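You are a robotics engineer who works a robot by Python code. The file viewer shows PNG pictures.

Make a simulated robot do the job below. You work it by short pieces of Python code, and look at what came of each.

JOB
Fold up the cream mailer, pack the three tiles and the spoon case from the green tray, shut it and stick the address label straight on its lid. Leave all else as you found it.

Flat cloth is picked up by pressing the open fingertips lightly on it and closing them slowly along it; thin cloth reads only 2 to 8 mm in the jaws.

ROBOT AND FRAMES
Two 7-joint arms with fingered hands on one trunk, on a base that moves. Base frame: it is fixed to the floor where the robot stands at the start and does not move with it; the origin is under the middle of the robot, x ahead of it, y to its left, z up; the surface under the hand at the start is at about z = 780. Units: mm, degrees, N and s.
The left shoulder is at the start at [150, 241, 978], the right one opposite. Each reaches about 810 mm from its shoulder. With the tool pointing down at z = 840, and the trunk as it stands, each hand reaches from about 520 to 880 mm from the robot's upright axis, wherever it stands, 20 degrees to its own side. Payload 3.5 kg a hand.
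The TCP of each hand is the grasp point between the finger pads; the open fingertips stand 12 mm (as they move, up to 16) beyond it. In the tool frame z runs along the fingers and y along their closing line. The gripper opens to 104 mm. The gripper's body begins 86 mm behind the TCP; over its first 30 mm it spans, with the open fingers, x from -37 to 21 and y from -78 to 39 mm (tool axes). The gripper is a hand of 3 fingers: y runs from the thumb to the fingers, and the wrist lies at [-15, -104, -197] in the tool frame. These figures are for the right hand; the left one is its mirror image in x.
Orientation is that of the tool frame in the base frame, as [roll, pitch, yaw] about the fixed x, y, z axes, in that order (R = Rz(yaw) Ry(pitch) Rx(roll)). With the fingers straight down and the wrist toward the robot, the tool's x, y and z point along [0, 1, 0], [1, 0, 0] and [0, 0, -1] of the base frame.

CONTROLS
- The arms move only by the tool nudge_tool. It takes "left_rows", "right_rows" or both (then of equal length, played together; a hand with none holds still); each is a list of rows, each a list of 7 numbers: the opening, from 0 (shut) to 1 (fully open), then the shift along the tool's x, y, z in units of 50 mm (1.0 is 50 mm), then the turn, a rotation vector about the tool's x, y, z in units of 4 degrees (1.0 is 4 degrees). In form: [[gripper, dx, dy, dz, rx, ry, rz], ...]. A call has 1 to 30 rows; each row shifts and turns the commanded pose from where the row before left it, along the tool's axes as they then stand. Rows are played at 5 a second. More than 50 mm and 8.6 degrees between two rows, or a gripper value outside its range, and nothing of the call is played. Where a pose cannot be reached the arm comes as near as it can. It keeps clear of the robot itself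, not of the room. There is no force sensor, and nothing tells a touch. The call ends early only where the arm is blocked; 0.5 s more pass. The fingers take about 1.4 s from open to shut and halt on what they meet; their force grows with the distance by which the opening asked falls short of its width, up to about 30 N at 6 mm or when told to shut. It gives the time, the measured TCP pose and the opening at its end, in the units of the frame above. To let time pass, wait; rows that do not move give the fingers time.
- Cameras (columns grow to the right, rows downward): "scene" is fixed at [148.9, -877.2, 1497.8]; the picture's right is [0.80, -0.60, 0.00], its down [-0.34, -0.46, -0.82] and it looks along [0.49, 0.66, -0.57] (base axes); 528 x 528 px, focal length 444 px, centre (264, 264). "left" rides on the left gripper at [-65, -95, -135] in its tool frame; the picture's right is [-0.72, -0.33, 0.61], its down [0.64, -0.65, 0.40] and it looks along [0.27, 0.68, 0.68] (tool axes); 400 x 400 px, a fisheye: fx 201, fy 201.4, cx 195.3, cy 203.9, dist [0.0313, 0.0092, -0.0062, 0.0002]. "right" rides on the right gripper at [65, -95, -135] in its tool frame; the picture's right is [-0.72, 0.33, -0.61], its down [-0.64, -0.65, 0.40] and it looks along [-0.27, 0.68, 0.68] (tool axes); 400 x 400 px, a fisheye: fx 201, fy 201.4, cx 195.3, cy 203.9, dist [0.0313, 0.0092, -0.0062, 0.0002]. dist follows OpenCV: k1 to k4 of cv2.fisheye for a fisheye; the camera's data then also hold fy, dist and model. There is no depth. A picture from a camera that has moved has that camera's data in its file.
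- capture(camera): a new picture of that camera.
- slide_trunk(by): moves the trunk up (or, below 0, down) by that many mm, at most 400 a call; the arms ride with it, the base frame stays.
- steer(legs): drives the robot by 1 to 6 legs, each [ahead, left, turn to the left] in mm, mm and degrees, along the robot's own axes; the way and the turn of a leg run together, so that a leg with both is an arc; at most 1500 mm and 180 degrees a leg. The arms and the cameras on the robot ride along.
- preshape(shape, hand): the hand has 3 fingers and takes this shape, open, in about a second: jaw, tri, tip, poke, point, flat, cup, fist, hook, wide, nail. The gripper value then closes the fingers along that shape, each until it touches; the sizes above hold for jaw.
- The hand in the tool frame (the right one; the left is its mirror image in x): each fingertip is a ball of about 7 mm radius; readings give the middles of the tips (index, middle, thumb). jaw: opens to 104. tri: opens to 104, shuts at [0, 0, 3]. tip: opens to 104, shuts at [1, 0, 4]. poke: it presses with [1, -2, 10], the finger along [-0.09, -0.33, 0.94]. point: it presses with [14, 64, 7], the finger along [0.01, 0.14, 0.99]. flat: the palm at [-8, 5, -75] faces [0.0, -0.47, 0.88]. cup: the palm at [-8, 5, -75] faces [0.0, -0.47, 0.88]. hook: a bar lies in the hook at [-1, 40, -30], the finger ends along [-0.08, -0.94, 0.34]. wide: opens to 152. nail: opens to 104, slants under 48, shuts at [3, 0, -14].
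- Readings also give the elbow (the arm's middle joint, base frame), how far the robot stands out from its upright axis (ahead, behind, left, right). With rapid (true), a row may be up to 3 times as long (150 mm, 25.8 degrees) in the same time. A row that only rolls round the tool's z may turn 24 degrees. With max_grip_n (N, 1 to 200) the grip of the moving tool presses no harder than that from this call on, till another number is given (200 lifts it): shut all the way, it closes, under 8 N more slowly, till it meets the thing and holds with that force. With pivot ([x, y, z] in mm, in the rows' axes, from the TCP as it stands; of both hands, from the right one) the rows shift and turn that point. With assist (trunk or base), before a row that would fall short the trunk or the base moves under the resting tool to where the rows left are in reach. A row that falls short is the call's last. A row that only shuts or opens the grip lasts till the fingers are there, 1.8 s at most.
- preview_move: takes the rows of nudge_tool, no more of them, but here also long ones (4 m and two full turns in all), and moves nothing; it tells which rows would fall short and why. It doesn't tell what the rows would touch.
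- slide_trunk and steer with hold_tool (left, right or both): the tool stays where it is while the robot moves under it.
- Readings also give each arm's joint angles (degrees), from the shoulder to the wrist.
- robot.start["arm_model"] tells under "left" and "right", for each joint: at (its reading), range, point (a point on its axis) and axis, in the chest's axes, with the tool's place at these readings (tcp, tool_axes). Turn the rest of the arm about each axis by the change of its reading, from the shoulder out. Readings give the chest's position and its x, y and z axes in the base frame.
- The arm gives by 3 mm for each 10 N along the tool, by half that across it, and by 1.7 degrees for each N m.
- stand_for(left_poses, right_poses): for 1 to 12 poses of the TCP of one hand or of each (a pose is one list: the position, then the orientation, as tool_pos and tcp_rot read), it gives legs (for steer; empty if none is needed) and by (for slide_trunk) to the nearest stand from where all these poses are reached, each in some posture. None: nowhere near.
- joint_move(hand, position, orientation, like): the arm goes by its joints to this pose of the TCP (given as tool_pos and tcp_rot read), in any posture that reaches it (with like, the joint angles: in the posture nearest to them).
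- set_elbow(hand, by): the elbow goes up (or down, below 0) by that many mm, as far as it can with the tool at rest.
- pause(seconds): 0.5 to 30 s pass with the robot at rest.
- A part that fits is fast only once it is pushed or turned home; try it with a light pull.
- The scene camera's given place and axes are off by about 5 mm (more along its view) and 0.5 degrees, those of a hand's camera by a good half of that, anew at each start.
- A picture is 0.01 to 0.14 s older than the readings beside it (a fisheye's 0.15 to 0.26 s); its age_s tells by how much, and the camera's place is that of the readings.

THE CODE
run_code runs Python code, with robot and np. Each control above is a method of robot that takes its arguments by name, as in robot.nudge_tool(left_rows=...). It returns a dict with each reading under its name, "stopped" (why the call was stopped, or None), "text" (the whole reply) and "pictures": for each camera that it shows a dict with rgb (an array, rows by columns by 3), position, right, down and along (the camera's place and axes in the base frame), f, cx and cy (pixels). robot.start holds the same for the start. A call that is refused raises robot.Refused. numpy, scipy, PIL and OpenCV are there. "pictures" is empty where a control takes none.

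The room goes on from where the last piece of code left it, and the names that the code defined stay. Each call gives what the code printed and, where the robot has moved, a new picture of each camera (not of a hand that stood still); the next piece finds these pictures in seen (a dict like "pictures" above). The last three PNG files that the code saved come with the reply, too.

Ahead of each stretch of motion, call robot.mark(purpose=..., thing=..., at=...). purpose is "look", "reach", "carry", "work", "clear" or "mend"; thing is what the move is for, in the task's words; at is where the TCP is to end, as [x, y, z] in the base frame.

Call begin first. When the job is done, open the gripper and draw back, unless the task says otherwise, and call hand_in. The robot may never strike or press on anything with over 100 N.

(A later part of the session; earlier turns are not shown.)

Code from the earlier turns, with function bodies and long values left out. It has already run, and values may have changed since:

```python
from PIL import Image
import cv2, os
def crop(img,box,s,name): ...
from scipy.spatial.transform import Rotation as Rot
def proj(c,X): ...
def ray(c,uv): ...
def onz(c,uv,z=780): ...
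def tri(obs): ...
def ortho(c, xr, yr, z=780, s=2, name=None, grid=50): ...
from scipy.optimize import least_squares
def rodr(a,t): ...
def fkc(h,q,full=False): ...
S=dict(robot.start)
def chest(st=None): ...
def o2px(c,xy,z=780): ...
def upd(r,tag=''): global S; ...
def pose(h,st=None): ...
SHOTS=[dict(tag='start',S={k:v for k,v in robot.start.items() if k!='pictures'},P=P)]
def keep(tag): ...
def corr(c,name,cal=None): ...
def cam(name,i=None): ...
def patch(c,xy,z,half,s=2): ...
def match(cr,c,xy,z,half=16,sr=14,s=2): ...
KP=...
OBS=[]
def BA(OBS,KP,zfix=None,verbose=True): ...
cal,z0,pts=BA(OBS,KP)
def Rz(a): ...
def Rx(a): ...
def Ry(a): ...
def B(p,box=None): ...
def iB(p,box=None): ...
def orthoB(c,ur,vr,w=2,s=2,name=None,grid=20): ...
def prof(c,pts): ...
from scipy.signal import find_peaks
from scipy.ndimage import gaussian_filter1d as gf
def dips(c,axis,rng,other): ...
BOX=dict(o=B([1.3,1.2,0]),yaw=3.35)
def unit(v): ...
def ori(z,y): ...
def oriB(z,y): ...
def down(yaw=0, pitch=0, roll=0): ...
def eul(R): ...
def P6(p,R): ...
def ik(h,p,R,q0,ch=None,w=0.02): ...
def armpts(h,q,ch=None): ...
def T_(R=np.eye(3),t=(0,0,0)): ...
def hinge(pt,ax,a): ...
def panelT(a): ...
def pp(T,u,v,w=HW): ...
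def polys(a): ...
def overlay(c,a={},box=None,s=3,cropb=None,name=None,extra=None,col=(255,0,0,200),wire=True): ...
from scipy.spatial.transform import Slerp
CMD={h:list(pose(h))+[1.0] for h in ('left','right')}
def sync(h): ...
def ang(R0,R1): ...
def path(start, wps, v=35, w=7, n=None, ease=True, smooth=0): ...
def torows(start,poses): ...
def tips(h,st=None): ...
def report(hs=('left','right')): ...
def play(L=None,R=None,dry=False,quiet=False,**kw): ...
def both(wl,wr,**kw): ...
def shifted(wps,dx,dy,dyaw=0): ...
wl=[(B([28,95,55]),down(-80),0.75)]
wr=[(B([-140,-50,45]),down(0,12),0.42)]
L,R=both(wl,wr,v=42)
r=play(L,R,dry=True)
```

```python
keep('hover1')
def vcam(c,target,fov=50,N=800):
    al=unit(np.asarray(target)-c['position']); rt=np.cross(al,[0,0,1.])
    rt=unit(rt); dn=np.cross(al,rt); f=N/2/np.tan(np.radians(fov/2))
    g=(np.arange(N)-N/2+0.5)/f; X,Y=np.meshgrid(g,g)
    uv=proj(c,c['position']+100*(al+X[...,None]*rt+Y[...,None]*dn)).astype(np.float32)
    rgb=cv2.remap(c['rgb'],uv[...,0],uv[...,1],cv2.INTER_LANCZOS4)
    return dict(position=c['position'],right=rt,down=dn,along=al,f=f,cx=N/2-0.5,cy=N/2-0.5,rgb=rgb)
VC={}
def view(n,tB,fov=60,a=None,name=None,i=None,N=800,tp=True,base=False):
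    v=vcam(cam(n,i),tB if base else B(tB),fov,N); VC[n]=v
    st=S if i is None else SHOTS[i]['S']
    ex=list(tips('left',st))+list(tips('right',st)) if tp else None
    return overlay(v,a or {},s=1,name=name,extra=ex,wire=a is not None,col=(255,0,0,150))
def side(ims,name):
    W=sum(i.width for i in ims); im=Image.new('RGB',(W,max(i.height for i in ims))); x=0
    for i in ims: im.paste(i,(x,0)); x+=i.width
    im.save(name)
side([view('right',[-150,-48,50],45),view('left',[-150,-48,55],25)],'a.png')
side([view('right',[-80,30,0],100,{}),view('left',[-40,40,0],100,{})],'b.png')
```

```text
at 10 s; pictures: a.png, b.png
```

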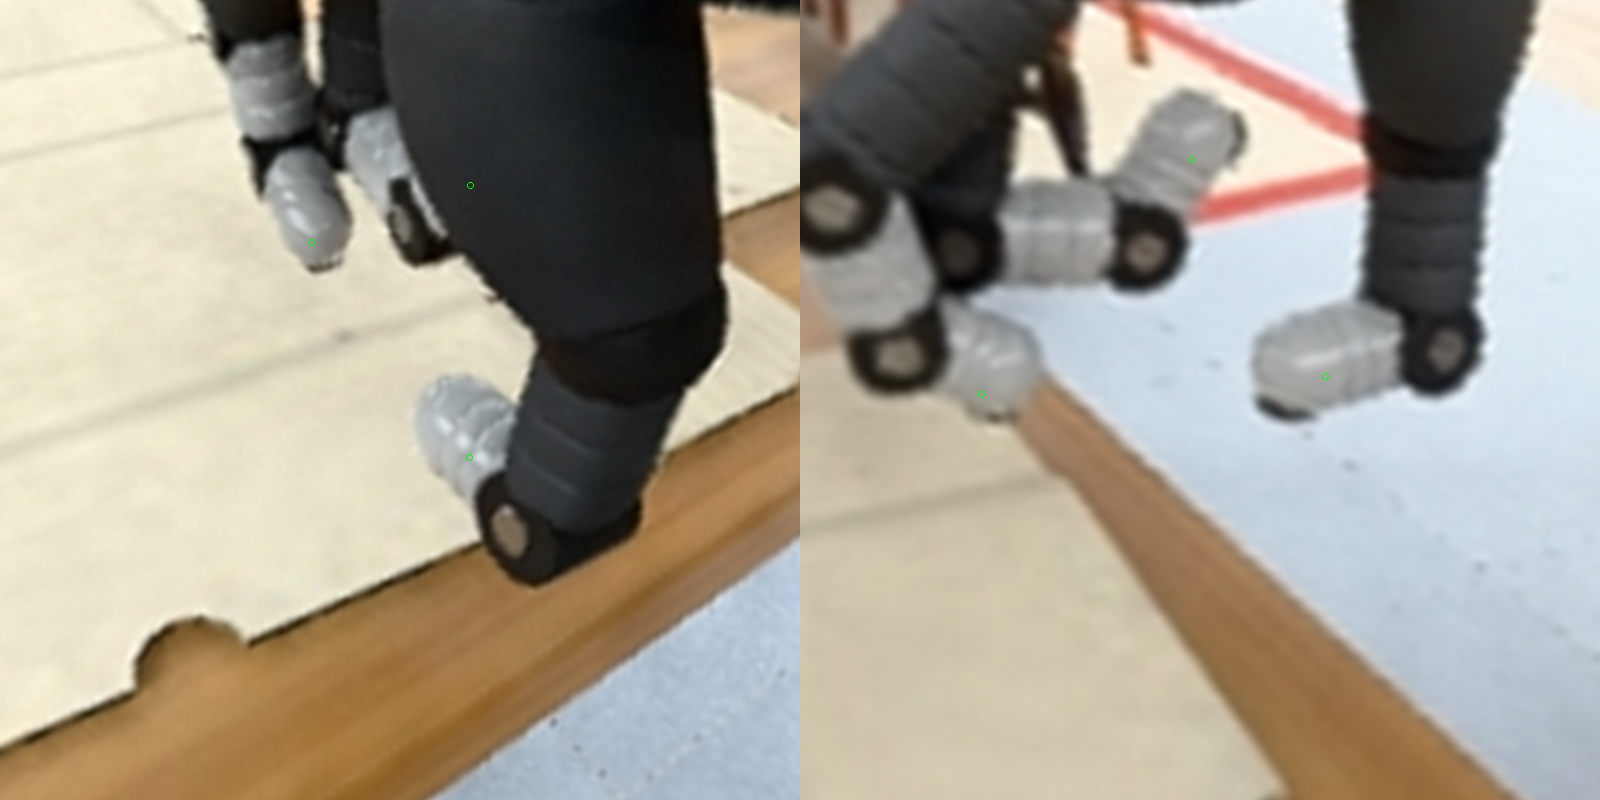

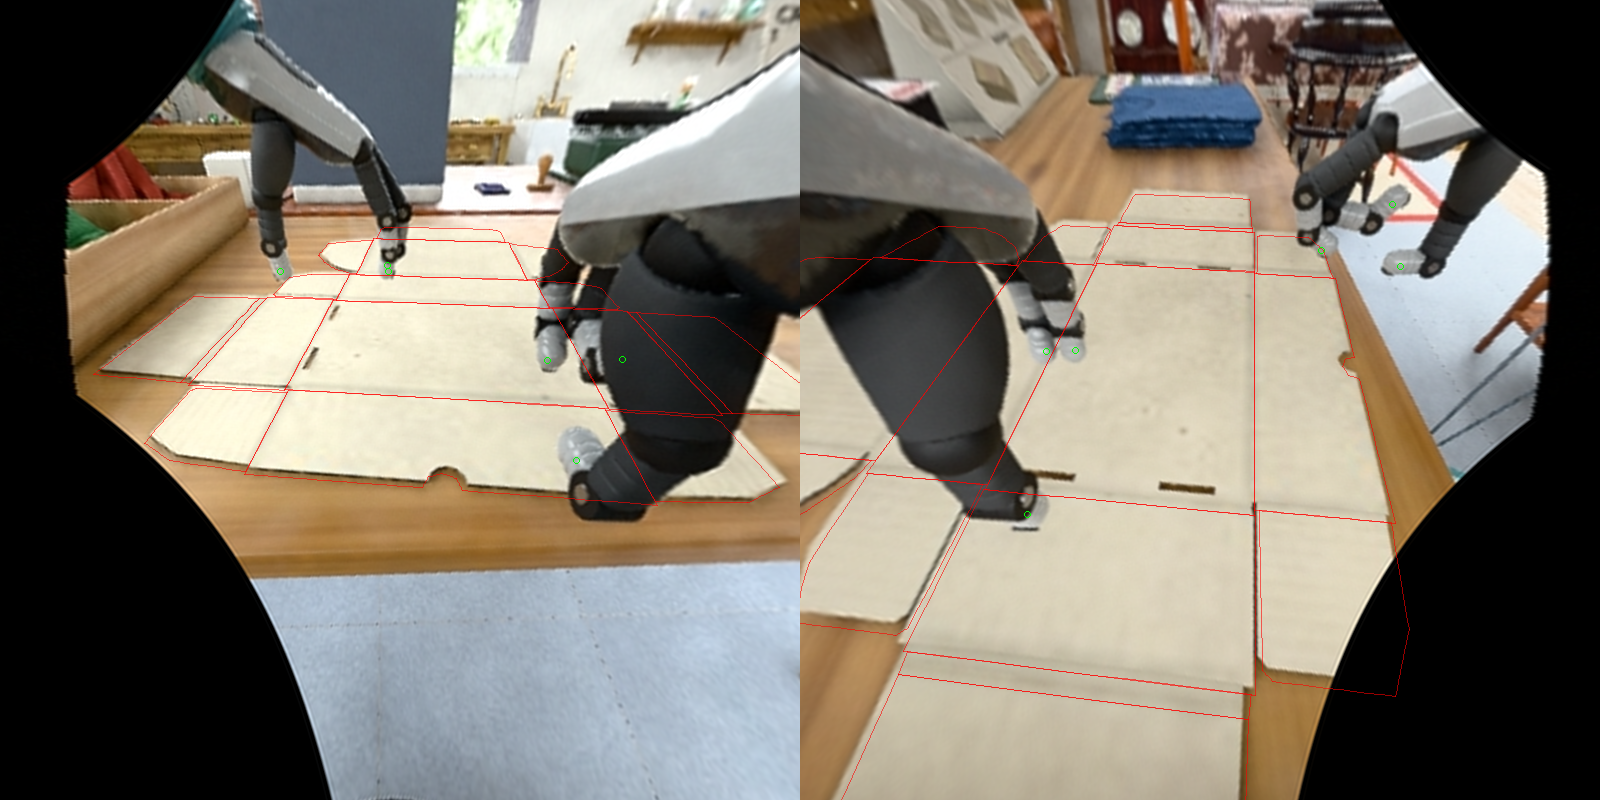

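```python
def addobs(views,th=0.9,sr=9):
    cr=cam('left',1); n0=len(OBS)
    for k,xy in enumerate(KP):
        uv=[o[3] for o in OBS if o[0]==k and o[1]==1 and o[2]=='left'][0]; xy=onz(cr,uv,782)[:2]
        s=''
        for i,n in views:
            c=cam(n,i); m=match(cr,c,xy,782,half=14,sr=sr)
            if m and m[1]>th:
                OBS.append((k,i,n,proj(c,[*m[0],782]))); s+=f' {i}{n[0]}:{(m[0]-xy).round(1)}({m[1]:.2f})'
        print(iB([*xy,0])[:2].round(0),s)
addobs([(2,'left'),(2,'right'),(3,'left'),(3,'right')],0.92)
def BA2(OBS,KP,zfix=None):
    names=['scene','left','right']; sh=sorted({(i,n) for k,i,n,uv in OBS if n!='scene'}); ns=len(sh)
    def un(x): return {n:x[6*i:6*i+6] for i,n in enumerate(names)},x[18],x[19:22],x[22:22+6*ns].reshape(-1,6),x[22+6*ns:].reshape(-1,2)
    grp={}
    for k,i,n,uv in OBS: grp.setdefault((i,n),[]).append((k,uv))
    def res(x):
        cal,z,bo,nz,pts=un(x); r=[]
        for (i,n),L in grp.items():
            d=cal[n]+(nz[sh.index((i,n))] if n!='scene' else 0)
            c=corr(SHOTS[i]['P'][n],n,{n:d}); X=np.c_[pts[[k for k,_ in L]],np.full(len(L),z)]
            if i>=2 and n!='scene': X=(X-BOX['o'])@Rz(bo[2]).T+BOX['o']+[bo[0],bo[1],0]
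            sig=np.hypot(0.3,0.5*c['f']/np.linalg.norm(X-c['position'],axis=1))[:,None]
            r.append(((proj(c,X)-np.array([uv for _,uv in L]))/sig).ravel())
        pr=[cal['scene']/[5,5,10,.5,.5,.5],cal['left']/[3,3,3,.3,.3,.3],cal['right']/[3,3,3,.3,.3,.3],[(z-782.5)/3 if zfix is None else (z-zfix)/0.2],bo/[3,3,.3],(nz/[.4,.4,.4,.08,.08,.08]).ravel()]
        return np.concatenate(r+pr)
    x0=np.concatenate([np.zeros(18),[782],np.zeros(3+6*ns),np.array(KP,float).ravel()])
    s=least_squares(res,x0,loss='soft_l1'); cal,z,bo,nz,pts=un(s.x)
    for n in names: print(n,cal[n].round(2))
    print('z',z,'base off',bo.round(2),'rms',np.sqrt(np.mean(s.fun[:2*len(OBS)]**2))); print(nz.round(2))
    return cal,z,bo,pts
cal,z0,bo,pts2=BA2(OBS,KP); print((pts2-pts).round(1).T)
```

```text
[371. -99.]  2l:[-4.8  2.8](1.00) 2r:[-3.  -1.1](1.00)
[373.  94.]  2l:[-5.   0.5](1.00) 2r:[-3.2 -3.7](0.99)
[ 296. -105.]  2l:[-3.7  1.5](1.00) 2r:[-1.8 -2.1](0.99)
[ 275. -173.]  2l:[-3.5  2. ](1.00) 2r:[-1.4 -1.6](1.00)
[278. 171.]  2l:[-2.9 -0.3](1.00) 2r:[-1.6 -3.8](0.99) 3l:[ 7.5 -4.6](0.99) 3r:[ 6.1 -2.5](0.97)
[ 153. -113.]  2l:[-2.5  2. ](0.99) 2r:[-0.1 -1.8](0.99)
[152. 116.]  2l:[-2.1  1. ](0.99) 2r:[-0.4 -2.8](0.98) 3l:[ 5.5 -4.9](0.97) 3r:[ 5.6 -3.2](0.97)
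[ 136. -186.]  2l:[-3.1  2.1](1.00) 2r:[-1.2 -1.4](1.00)
[139. 184.]  2l:[-1.9 -0.3](1.00) 2r:[-0.2 -3.1](1.00) 3l:[ 4.6 -4.4](0.99) 3r:[ 7.7 -3.5](0.98)
[  76. -189.]  2l:[-2.6  1.9](0.99) 2r:[-0.9 -1.5](1.00)
[  70. -273.]  2l:[-2.1  3. ](1.00) 2r:[-0.8 -1.7](1.00)
[ -73. -273.] 
[ -81. -188.]  2r:[-0.5 -1. ](1.00) 3l:[ 4.6 -7.2](0.98)
[-143. -179.] 
[-148.   -2.]  2l:[-1.   1.3](1.00) 3l:[ 3.1 -4.7](0.99) 3r:[ 5.1 -1.6](0.98)
[-140.  182.]  2l:[-0.6  0. ](1.00)
[-76. 189.]  2l:[-0.9  0.1](1.00) 3r:[6.2 0.2](0.97)
[-70. 272.]  2l:[-0.8 -0.8](1.00)
[  40. -111.]  2l:[-2.1  1.8](0.99) 2r:[ 0.2 -1.5](0.99) 3l:[ 4.  -7.5](0.99)
[ -43. -111.]  2l:[-1.6  1.7](0.99) 2r:[-0.6 -1.3](0.99) 3l:[ 5.4 -6.6](0.98)
[ 39. 108.]  2l:[-1.9  0.4](0.99) 3r:[ 8.2 -0.6](0.95)
[-42. 109.]  2l:[-0.3  0.3](0.99) 3l:[ 2.7 -4.4](0.93)
[  78. -117.]  2l:[-2.7  2.1](0.98) 2r:[-0.8 -1. ](0.98) 3l:[ 4.8 -7.4](0.96)
[ 78. 115.]  2l:[-1.8  0.7](0.98) 2r:[ 0.4 -1.6](0.98) 3r:[ 5.7 -1.4](0.96)
[ -79. -116.]  2l:[-1.   1.4](0.99) 2r:[ 0.1 -0.9](0.97) 3l:[ 3.9 -5.5](0.97)
[-79. 113.]  2l:[-1.1  0.6](0.99) 3r:[ 5.2 -0. ](0.95)
[ 78. 190.]  2l:[-1.7  0.1](1.00) 3l:[ 3.6 -4.2](0.97) 3r:[ 5.5 -0.6](0.98)
scene [  0.69  -0.65 -10.93   0.16   0.06  -0.53]
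left [ 2.    0.61  1.93 -0.02  0.23 -0.28]
right [ 2.47  2.52 -1.28 -0.06  0.28  0.07]
z 784.1030292225636 base off [-0.09 -0.25  0.03] rms 0.6607520634434725
[[ 0.   -0.03 -0.21 -0.01  0.   -0.04]
 [ 0.1  -0.08  0.06  0.01  0.05  0.05]
 [ 0.06  0.2   0.4  -0.06 -0.01  0.04]
 [-0.04  0.1   0.01 -0.06 -0.01 -0.03]
 [-0.06 -0.17 -0.04  0.08 -0.02 -0.09]
 [ 0.04 -0.02 -0.05  0.02  0.01  0.01]
 [ 0.03  0.02 -0.03  0.    0.04  0.05]
 [-0.06  0.03 -0.04  0.02 -0.03 -0.01]]
[[-2.2 -2.1 -1.9 -1.6 -2.3 -1.  -0.9 -0.9 -0.3 -0.5 -0.4  0.1  0.8  0.5
   1.1  1.4  0.8  0.9 -0.4  0.5  0.1  0.4 -0.5 -0.4  0.8  0.7 -0.5]
 [-3.5 -4.3 -3.6 -3.3 -5.5 -3.5 -5.4 -3.3 -6.2 -3.1 -2.8 -2.8 -3.  -3.
  -3.6 -5.1 -5.6 -6.8 -3.4 -3.3 -4.7 -4.6 -3.4 -4.4 -3.1 -4.6 -5.7]]
at 10 s; pictures: none, as the robot has not moved
```

```python
CAL=cal; ZT=781.7
BOX=dict(o=np.array([416.8,161.6,ZT]),yaw=3.35)
def dips2(c,axis,rng,other,w=2.4):
    t=np.arange(*rng,0.25); o=np.arange(*other,1.)
    T,O=np.meshgrid(t,o,indexing='ij'); pts=np.stack([T,O,T*0+w] if axis==0 else [O,T,T*0+w],-1)
    p=gf(prof(c,pts)[...,2].mean(1),3); pk,_=find_peaks(-p,prominence=4); g=np.abs(np.gradient(p)); ek,_=find_peaks(g,height=2)
    return t[pk].tolist(),t[ek].tolist()
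c=cam('left',0)
for o in [(-90,-60),(50,80)]: print('u',o,dips2(c,0,(-175,400),o))
for o in [(-60,-45),(30,50),(-10,10),(100,140),(-130,-100),(220,260),(320,350)]: print('v',o,dips2(cam('left',1),1,(-290,290),o))
print('close R',dips2(cam('right'),0,(-175,100),(20,60)),dips2(cam('right'),0,(-175,-140),(-35,-15)))
print('close L',dips2(cam('left'),1,(60,230),(-50,-30)))
side([orthoB(cam('right'),(-180,-100),(-50,40),2.4,8,grid=10),orthoB(cam('left'),(-100,-20),(90,200),2.4,8,grid=10)],'a.png')
# thumb features from left camera, on plane v=-48.4
side([view('left',[-160,-48,55],16)],'b.png')
v=VC['left']
def onplane(c,uv,n,p0):
    w=ray(c,uv); return c['position']+w*((p0-c['position'])@n)/(w@n)
print(iB(onplane(v,(400,400),Rz(BOX['yaw'])[:,1],B([0,-44.5,0]))), np.linalg.norm(v['position']-B([-160,-44,55]))/v['f'])
report()
```

```text
u (-90, -60) ([-155.75, -76.5, 76.5, 151.5, 301.75, 390.0], [-152.75])
u (50, 80) ([-155.75, -76.5, -34.25, -7.75, 77.5, 151.5, 216.25, 302.25, 385.0], [-152.5, 372.25])
v (-60, -45) ([-280.75, -198.5, -111.25, -69.75, -14.0, 108.0, 198.5], [-274.0, -113.5, -108.75, 105.25, 110.5, 270.75])
v (30, 50) ([-281.5, -200.0, -192.5, -111.5, 108.0, 195.75], [-274.0, -114.0, -108.75, 105.0, 110.75, 272.5])
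v (-10, 10) ([-278.0, -225.0, -199.0, -117.0, -81.25, 58.5, 115.5, 197.75], [-273.25, 270.5])
v (100, 140) ([-192.75, -113.75, 24.75, 112.5, 191.5, 247.25], [-187.5, 184.0, 229.5])
v (-130, -100) ([-191.25, -154.75, -114.25, 112.0, 189.75, 284.0], [-186.5, 184.75])
v (220, 260) ([-106.5, 103.25], [-173.25, 169.5])
v (320, 350) ([-110.0, 22.25, 107.75], [-103.25, 98.25])
close R ([-154.5, -142.75, -77.5, 76.0], [-155.25, -152.75]) ([-154.5], [-155.5, -153.0])
close L ([71.5, 109.0, 116.25, 191.5, 198.5], [107.0, 111.0])
[-158.44208413  -44.5          56.92701777] 0.09857579251429643
left B [ 27.2 100.   54.1] err [-1.   1.   0.8] rot [ 0.1 -0.2 -0. ] w 79.1 q [65, 27, -72, 68, 92, -56, -52]
   tips tool [[-5.3, 45.9, 3.9], [10.5, 46.0, 4.1], [0.0, -46.5, 2.9]] B [[29.9, 53.9, 50.1], [45.5, 56.5, 50.0], [19.2, 145.8, 51.3]]
right B [-139.6  -45.    43.6] err [0.2 1.  0.3] rot [0.1 0.1 0.2] w 41.6 q [56, 23, -103, 121, -4, -98, 101]
   tips tool [[1.1, 27.6, -12.7], [-9.3, -3.8, -46.8], [0.7, -29.6, -15.5]] B [[-115.2, -43.9, 61.7], [-152.9, -54.4, 88.6], [-171.7, -44.4, 52.7]]
at 10 s; pictures: a.png, b.png
```

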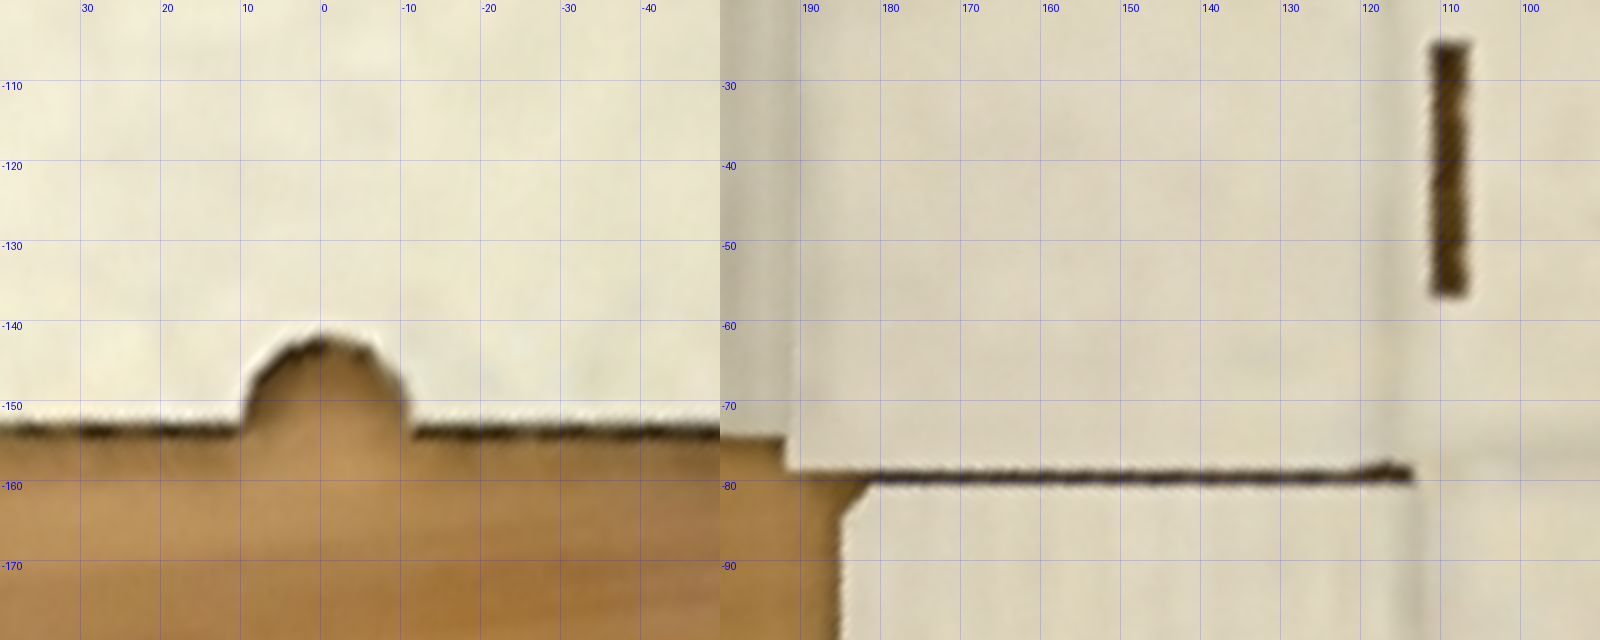

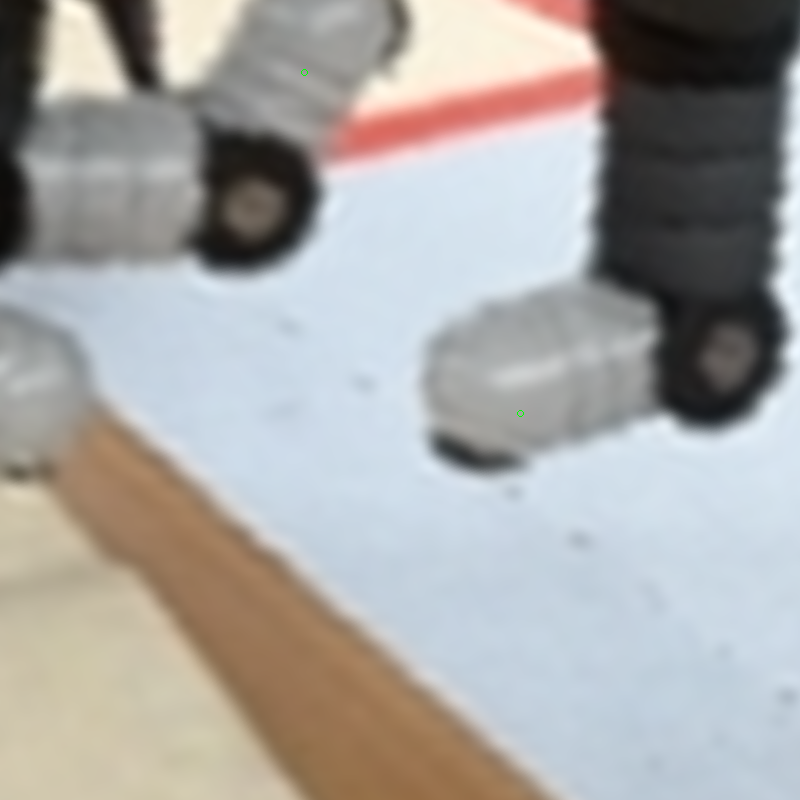

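```python
BOX['o']=B([-0.2,-1.0,0])
A_,B_,HF,HB,HS,ST,HI,LD,LW,TK=76.7,116.0,76.0,75.0,75.0,7.5,73.5,150.5,104.8,70.0
HW=1.25
def cB(h): return iB(CMD[h][0])
def rel(h,d): return CMD[h][0]+Rz(BOX['yaw'])@np.array(d,float)
robot.mark(purpose='reach',thing='cream mailer front wall',at=list(rel('right',[0,0,-45.5])))
L=path(CMD['left'],[(rel('left',[0,0,-35]),)],n=3)+path([rel('left',[0,0,-35])]+CMD['left'][1:],[(rel('left',[0,0,-42.5]),)],n=2)
R=path(CMD['right'],[(rel('right',[0,0,-38]),)],n=3)+path([rel('right',[0,0,-38])]+CMD['right'][1:],[(rel('right',[0,0,-45.5]),)],n=2)
play(L,R)
```

```text
["left joints allow a turn about the tool's z of: [30.0, -170.0]", "right joints allow a turn about the tool's z of: [60.0, -110.0]"]
left B [27.4 99.6 12. ] err [-0.9 -0.4  1.2] rot [-0.1 -0.3  0.1] w 77.8 q [61, 24, -71, 61, 93, -53, -59]
   tips tool [[-5.3, 45.9, 3.9], [11.1, 45.0, 3.3], [0.4, -46.6, 3.3]] B [[30.3, 53.5, 8.2], [46.3, 57.2, 8.9], [19.6, 145.5, 8.5]]
right B [-139.3  -45.1   -1.4] err [ 0.3 -0.1  0.8] rot [0.1 0.1 0.2] w 42.5 q [53, 23, -106, 113, -8, -92, 104]
   tips tool [[1.2, 28.5, -14.3], [-9.3, -3.8, -46.8], [0.7, -30.3, -14.6]] B [[-114.4, -43.9, 18.5], [-152.7, -54.5, 43.6], [-172.0, -44.5, 6.6]]
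at 12 s; pictures: scene, right, left
```

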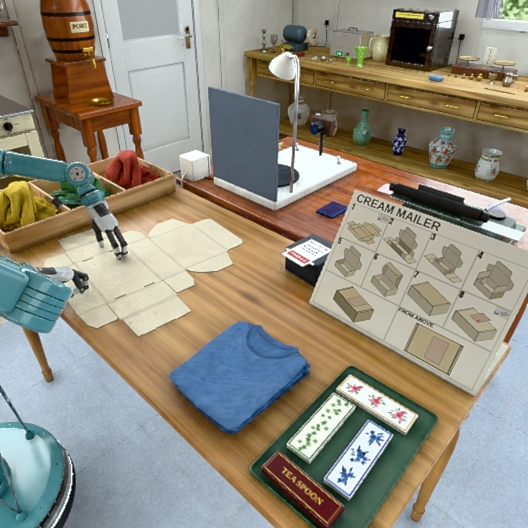

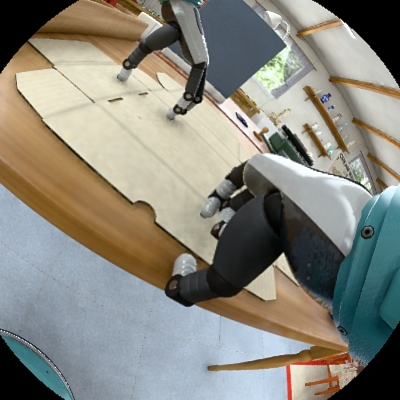

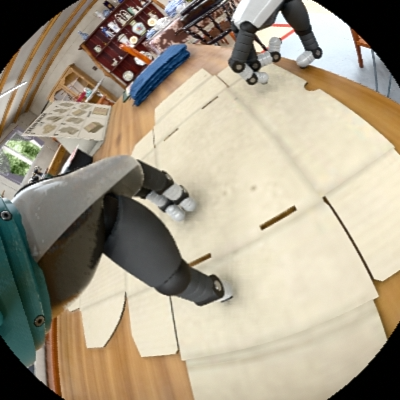

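```python
keep('down1')
side([view('right',[-155,-44,5],30),view('left',[-155,-44,5],16)],'a.png')
```

```text
at 12 s; pictures: a.png
```

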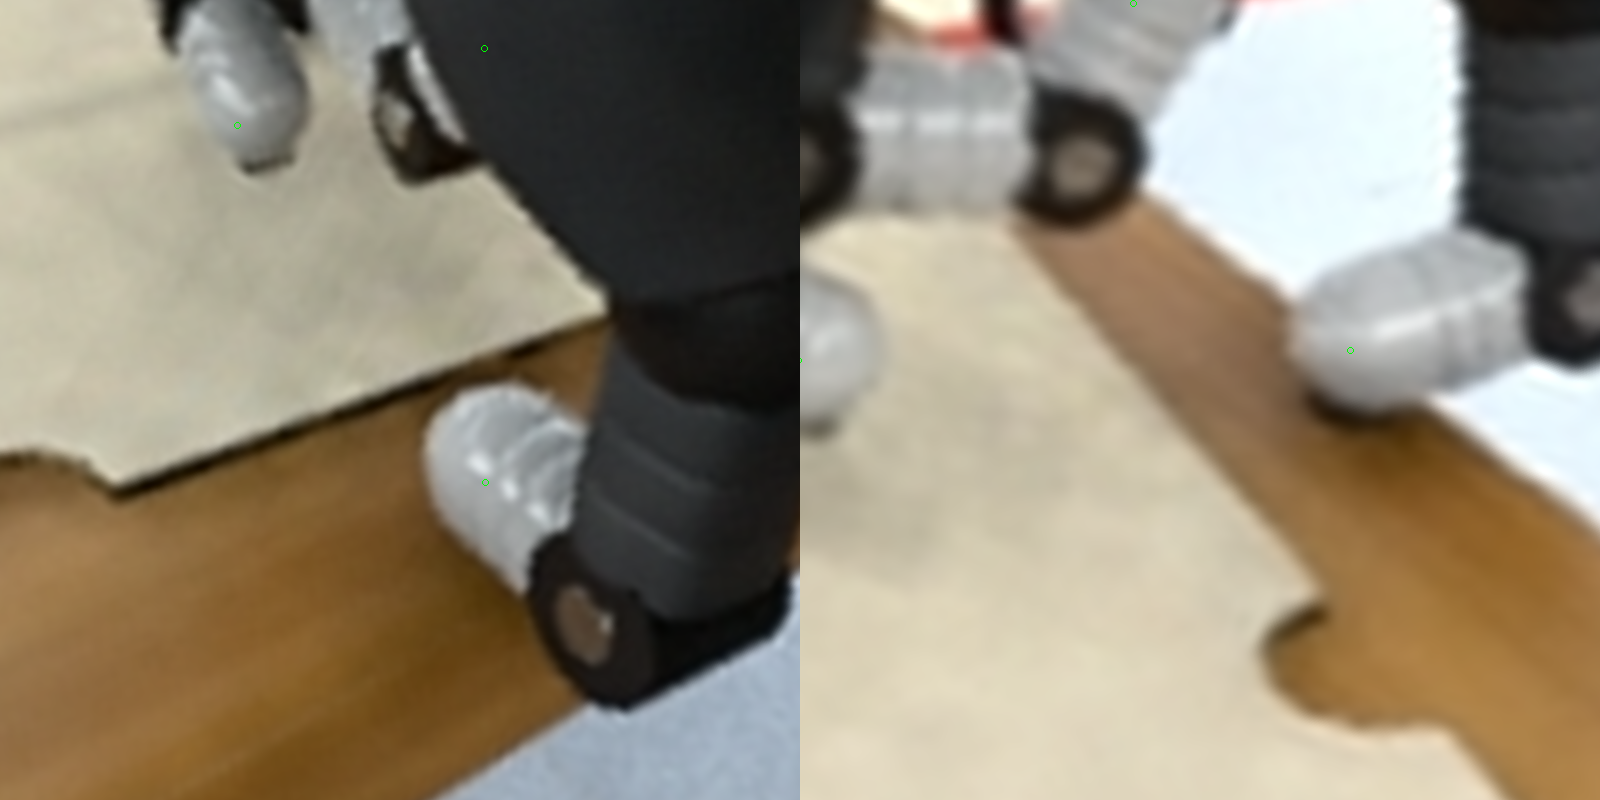

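```python
robot.mark(purpose='work',thing='cream mailer front wall',at=list(rel('right',[9,0,-2])))
L=path(CMD['left'],[(rel('left',[0,0,-2]),)],n=2)
R=[[rel('right',[3,0,-2])]+CMD['right'][1:],[rel('right',[9,0,-2])]+CMD['right'][1:]]
play(L,R)
```

```text
["left joints allow a turn about the tool's z of: [30.0, -170.0]", "right joints allow a turn about the tool's z of: [70.0, -110.0]"]
left B [ 26.9 100.   12.1] err [-1.4 -0.   3.3] rot [-0.4 -0.4  0.1] w 78.0 q [61, 24, -71, 61, 93, -53, -59]
   tips tool [[-5.3, 45.9, 3.9], [11.2, 45.9, 4.5], [0.4, -46.6, 3.3]] B [[29.8, 53.9, 8.6], [46.1, 56.8, 8.1], [19.1, 145.9, 8.4]]
right B [-130.4  -43.4   -0.7] err [0.1 1.6 3.5] rot [0.1 0.2 0.2] w 43.2 q [54, 22, -105, 112, -7, -90, 104]
   tips tool [[1.2, 28.5, -14.3], [-9.3, -3.8, -46.8], [0.7, -30.3, -14.6]] B [[-105.4, -42.2, 19.1], [-143.7, -52.9, 44.3], [-163.1, -42.8, 7.4]]
at 13 s; pictures: scene, right
```

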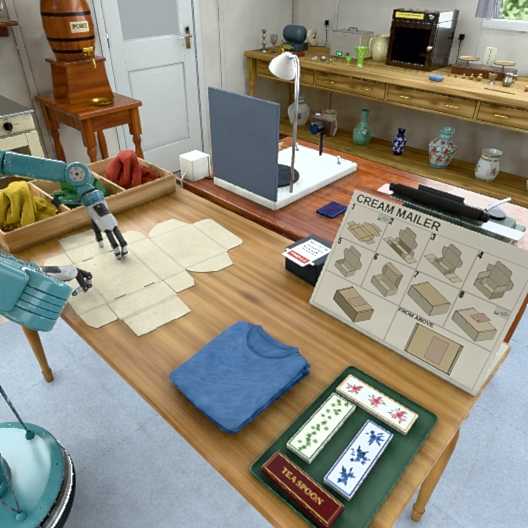

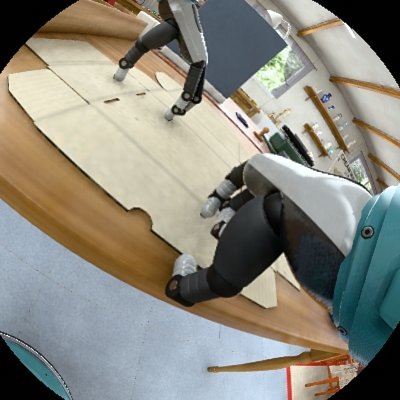

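```python
keep('slide1')
side([view('right',[-155,-44,5],30),view('left',[-155,-44,5],16)],'a.png')
```

```text
at 13 s; pictures: a.png
```

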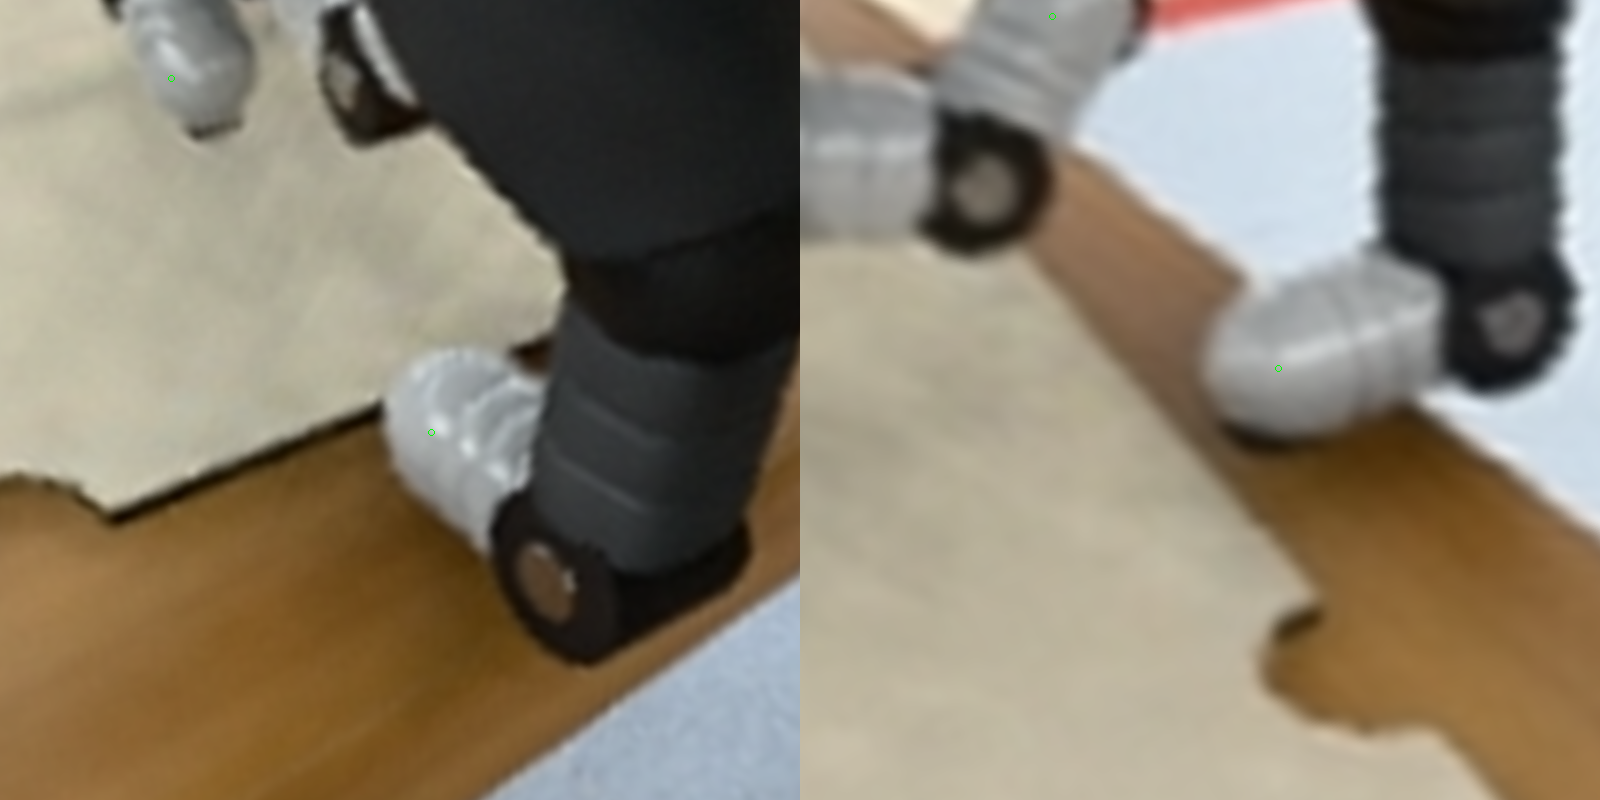

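```python
robot.mark(purpose='work',thing='cream mailer front wall',at=list(rel('right',[9,0,14])))
R=[[rel('right',d)]+CMD['right'][1:] for d in ([3,0,1],[6,0,1.3],[8,0,1.5],[8.5,0,4],[9,0,9],[10,0,14])]
play(None,R); report(('left',))
for n in ('left',): seen[n]=robot.capture(camera=n)['pictures'][n]
```

```text
["right joints allow a turn about the tool's z of: [60.0, -360.0]"]
right B [-121.   -45.    11.3] err [-0.4  0.   1.5] rot [0.1 0.1 0.2] w 42.6 q [56, 23, -104, 113, -5, -90, 103]
   tips tool [[1.2, 28.5, -14.3], [-9.3, -3.8, -46.8], [0.7, -30.3, -14.6]] B [[-96.1, -43.8, 31.2], [-134.3, -54.4, 56.3], [-153.7, -44.4, 19.3]]
left B [28.4 99.7 12.2] err [ 0.1 -0.2  3.4] rot [-0.6 -0.6  0.1] w 78.7 q [61, 24, -71, 60, 93, -53, -60]
   tips tool [[-5.3, 45.9, 3.9], [11.2, 45.9, 4.5], [0.4, -46.6, 3.3]] B [[31.3, 53.6, 8.8], [47.6, 56.5, 8.3], [20.6, 145.6, 8.3]]
at 14 s; pictures: scene, right
```

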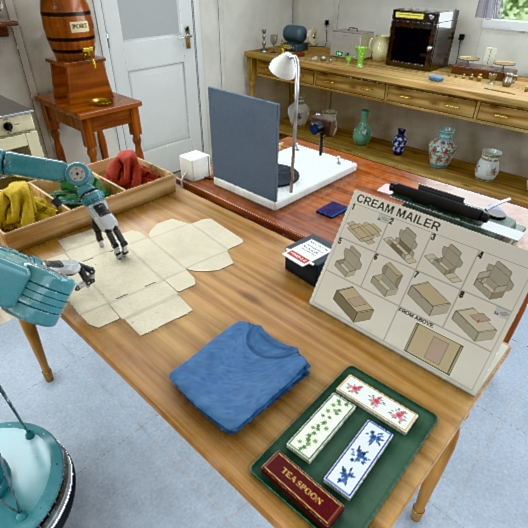

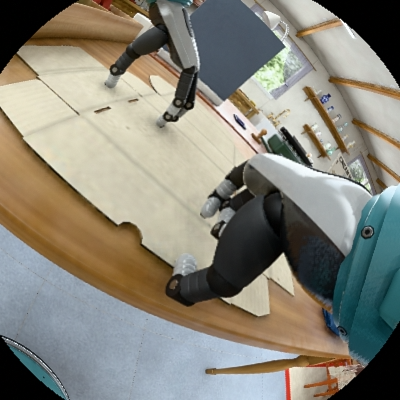

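```python
keep('lift1')
side([view('right',[-150,-30,10],50),view('left',[-150,-44,10],25)],'a.png')
```

```text
at 14 s; pictures: a.png
```

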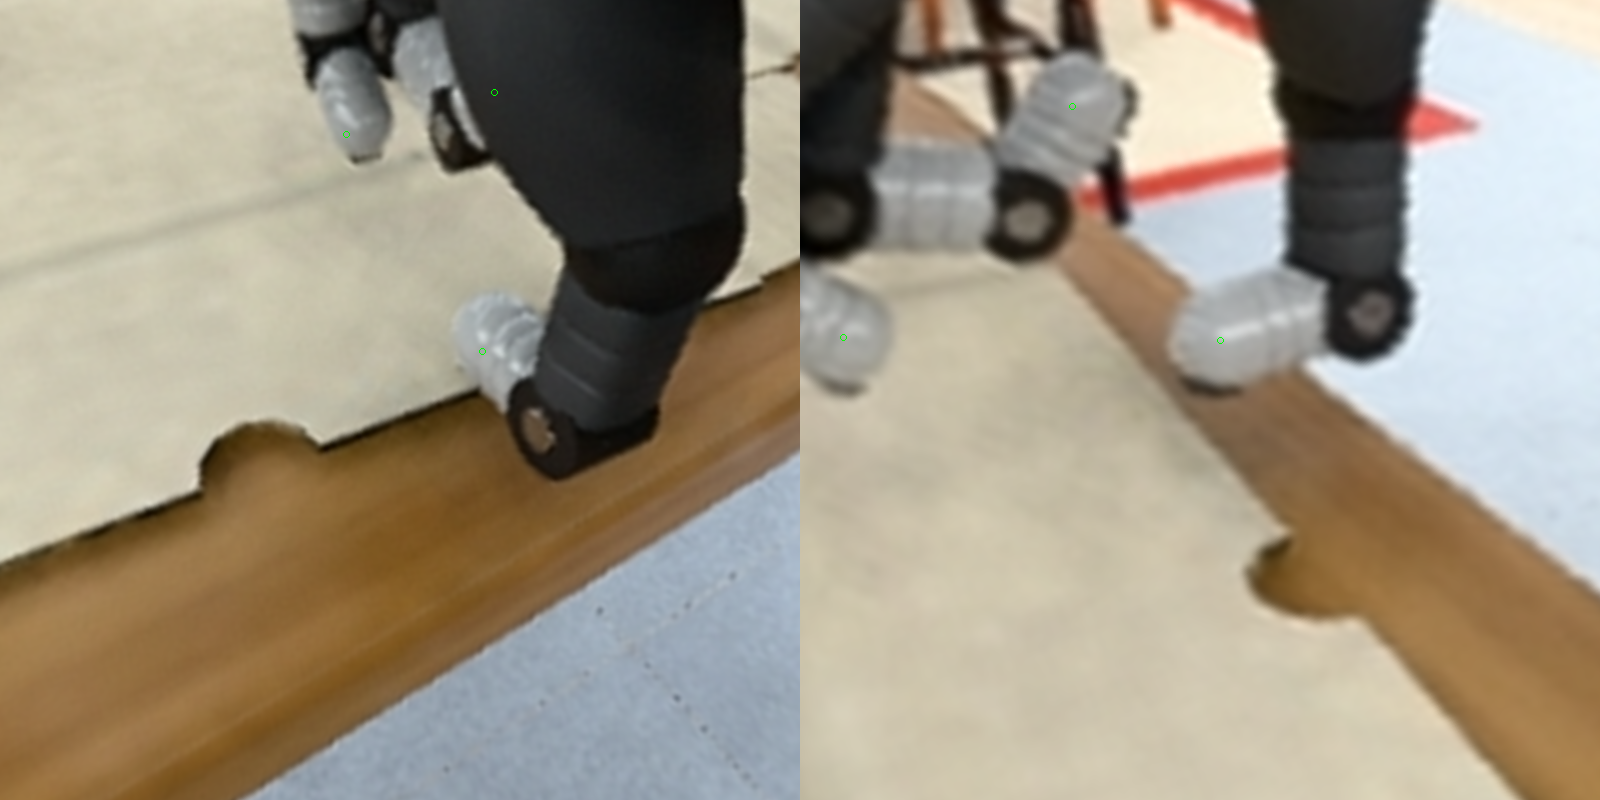

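```python
print('R',dips2(cam('right'),0,(-175,-120),(-35,-15)),dips2(cam('right'),0,(-175,-60),(20,60)),dips2(cam('right'),0,(-175,-60),(80,105)))
print('L',dips2(cam('left'),0,(-175,-60),(-55,-35)),dips2(cam('left'),0,(-175,-60),(20,60)))
print('L before',dips2(cam('left',4),0,(-175,-60),(-30,-15)),dips2(cam('left',4),0,(-175,-60),(20,60)))
ims=[]
for i,t in ((3,[-171.7,-44,52]),(4,[-172,-44,7]),(6,[-153.7,-44,19])):
    ims.append(view('left',t,10,i=i,N=600))
side(ims,'a.png')
ims=[]
for i,n in ((0,'left'),(0,'right'),(3,'left')):
    h=n; t=tips(h,SHOTS[i]['S'])[2]; ims.append(view(n,t,16,i=i,N=600,base=True))
side(ims,'b.png')
ims=[]
for i,n,h,k in ((4,'right','left',2),(4,'right','left',0),(4,'right','right',0)):
    t=tips(h,SHOTS[i]['S'])[k]; ims.append(view(n,t,12,i=i,N=600,base=True))
side(ims,'c.png')
```

```text
R ([-149.25], [-150.0, -147.5]) ([-150.25, -72.0], [-154.5, -148.0]) ([-150.25, -71.75], [-154.5, -151.0, -148.5])
L ([-170.75, -93.25, -75.25], [-151.25]) ([-154.25, -75.75], [-151.75])
L before ([-172.0, -130.25, -77.25], [-152.75]) ([-155.25, -77.5], [-152.75])
at 14 s; pictures: a.png, b.png, c.png
```

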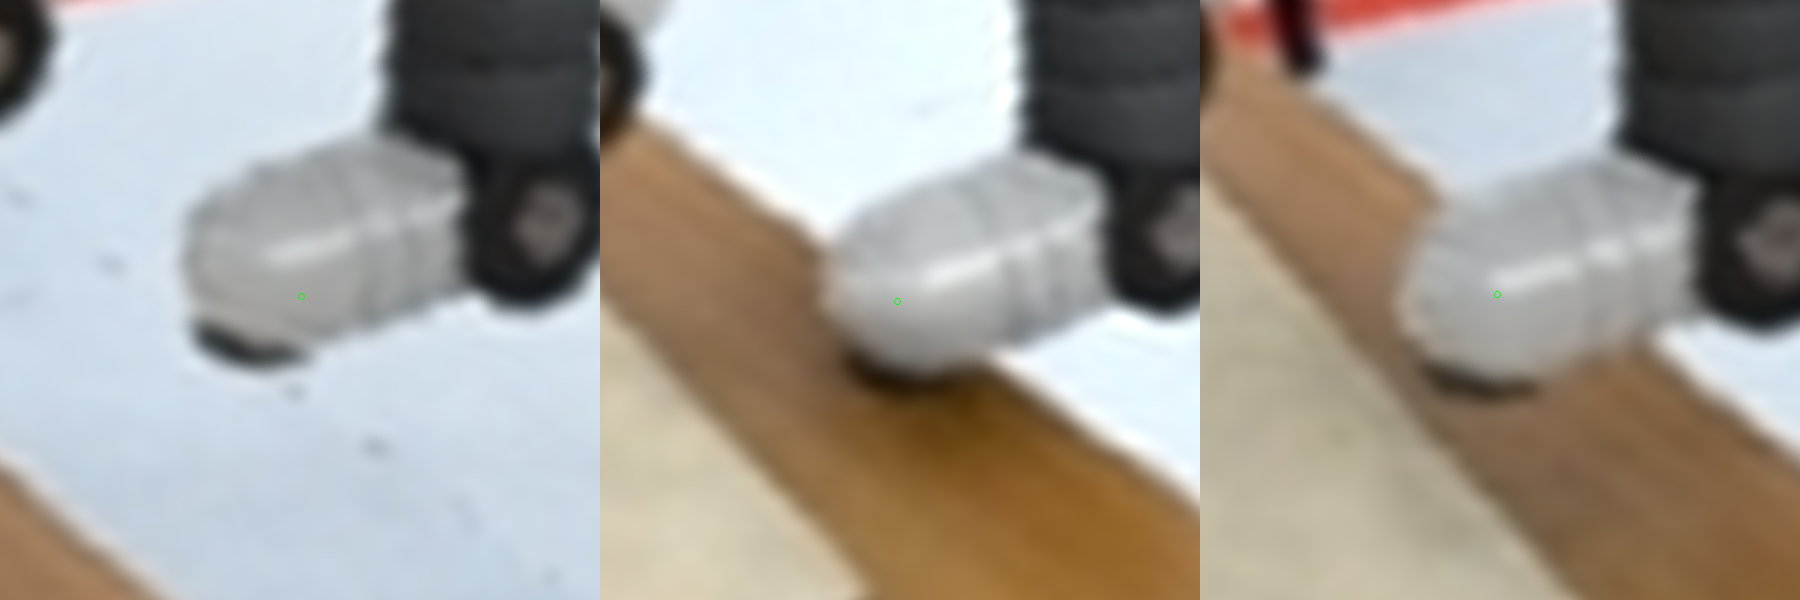

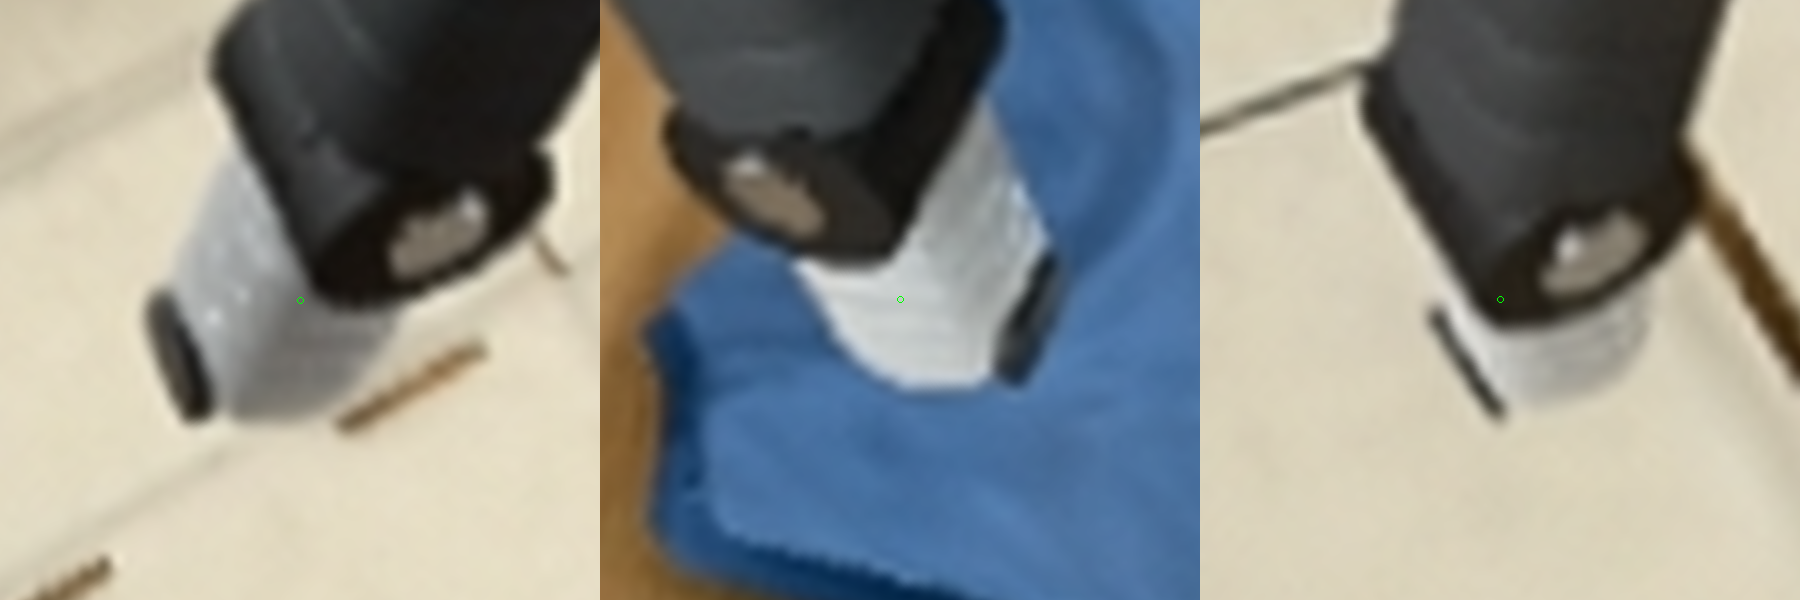

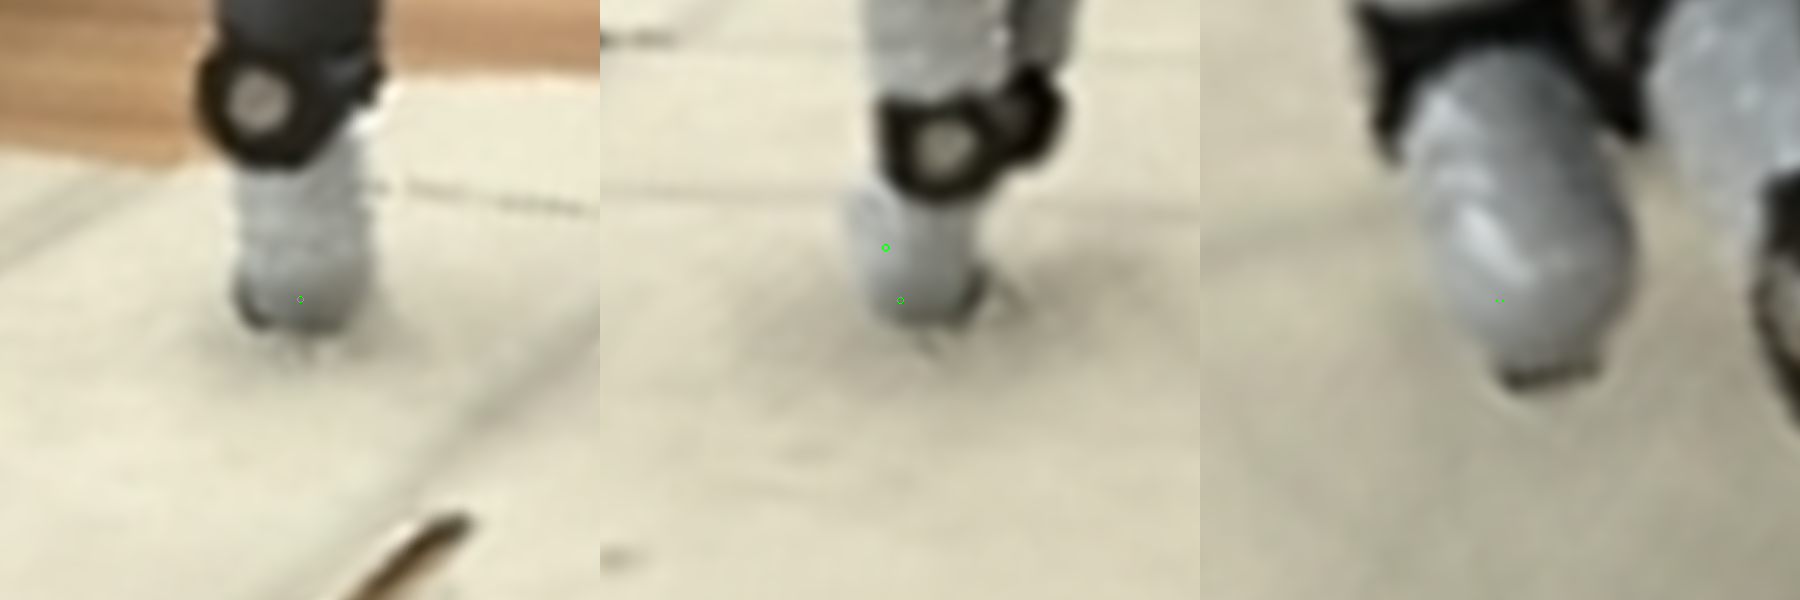

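```python
BOX0=dict(o=BOX['o'].copy(),yaw=BOX['yaw'])
print('table edge',[ (v,dips2(cam('right',3),0,(-215,-160),(v-8,v+8),w=-1)[1]) for v in (0,40,80)])
orthoB(cam('scene'),(-260,-60),(-400,400),-1,2,'a.png')
TH=np.array([0.7,-30.3,-14.6])
def attip(pB,R,off,g=None,box=None): return (B(pB,box)-R@off,R,g)
nb=dict(o=B([-52,-30,0]),yaw=BOX['yaw'])
def farc(a,r,v,off=8.7):
    a=np.radians(a); return [-A_-r*np.cos(a)-off*np.sin(a),v,0.2+r*np.sin(a)-off*np.cos(a)]
for yaw in (0,20):
    R30=down(yaw,30)
    wl=[(rel('left',[-55,-30,0]),)]
    wr=[attip([-172,-60,20],R30,TH,box=nb),attip([-172,-60,-13],R30,TH,box=nb),attip([-143,-60,-13],R30,TH,box=nb)]+[attip(farc(a,66,-60),down(yaw,30-a/8),TH,box=nb) for a in range(0,151,15)]
    L,R=both(wl,wr,v=20); play(L,R,dry=True)
```

```text
table edge [(0, [-198.75]), (40, [-203.5, -193.5]), (80, [-213.25, -208.5, -198.25])]
preview 18 rows: every row is in reach
left fingertips at the last pose, as now bent (base frame): [[391.0, 183.0, 786.0], [407.0, 187.0, 786.0], [375.0, 275.0, 787.0]]
right fingertips at the last pose, as now bent (base frame): [[405.0, 71.0, 834.0], [366.0, 58.0, 860.0], [347.0, 67.0, 823.0]]
preview 17 rows: every row is in reach
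left fingertips at the last pose, as now bent (base frame): [[390.0, 184.0, 786.0], [407.0, 188.0, 786.0], [375.0, 276.0, 787.0]]
right fingertips at the last pose, as now bent (base frame): [[400.0, 90.0, 834.0], [368.0, 66.0, 860.0], [346.0, 67.0, 823.0]]
at 14 s; pictures: scene, a.png
```

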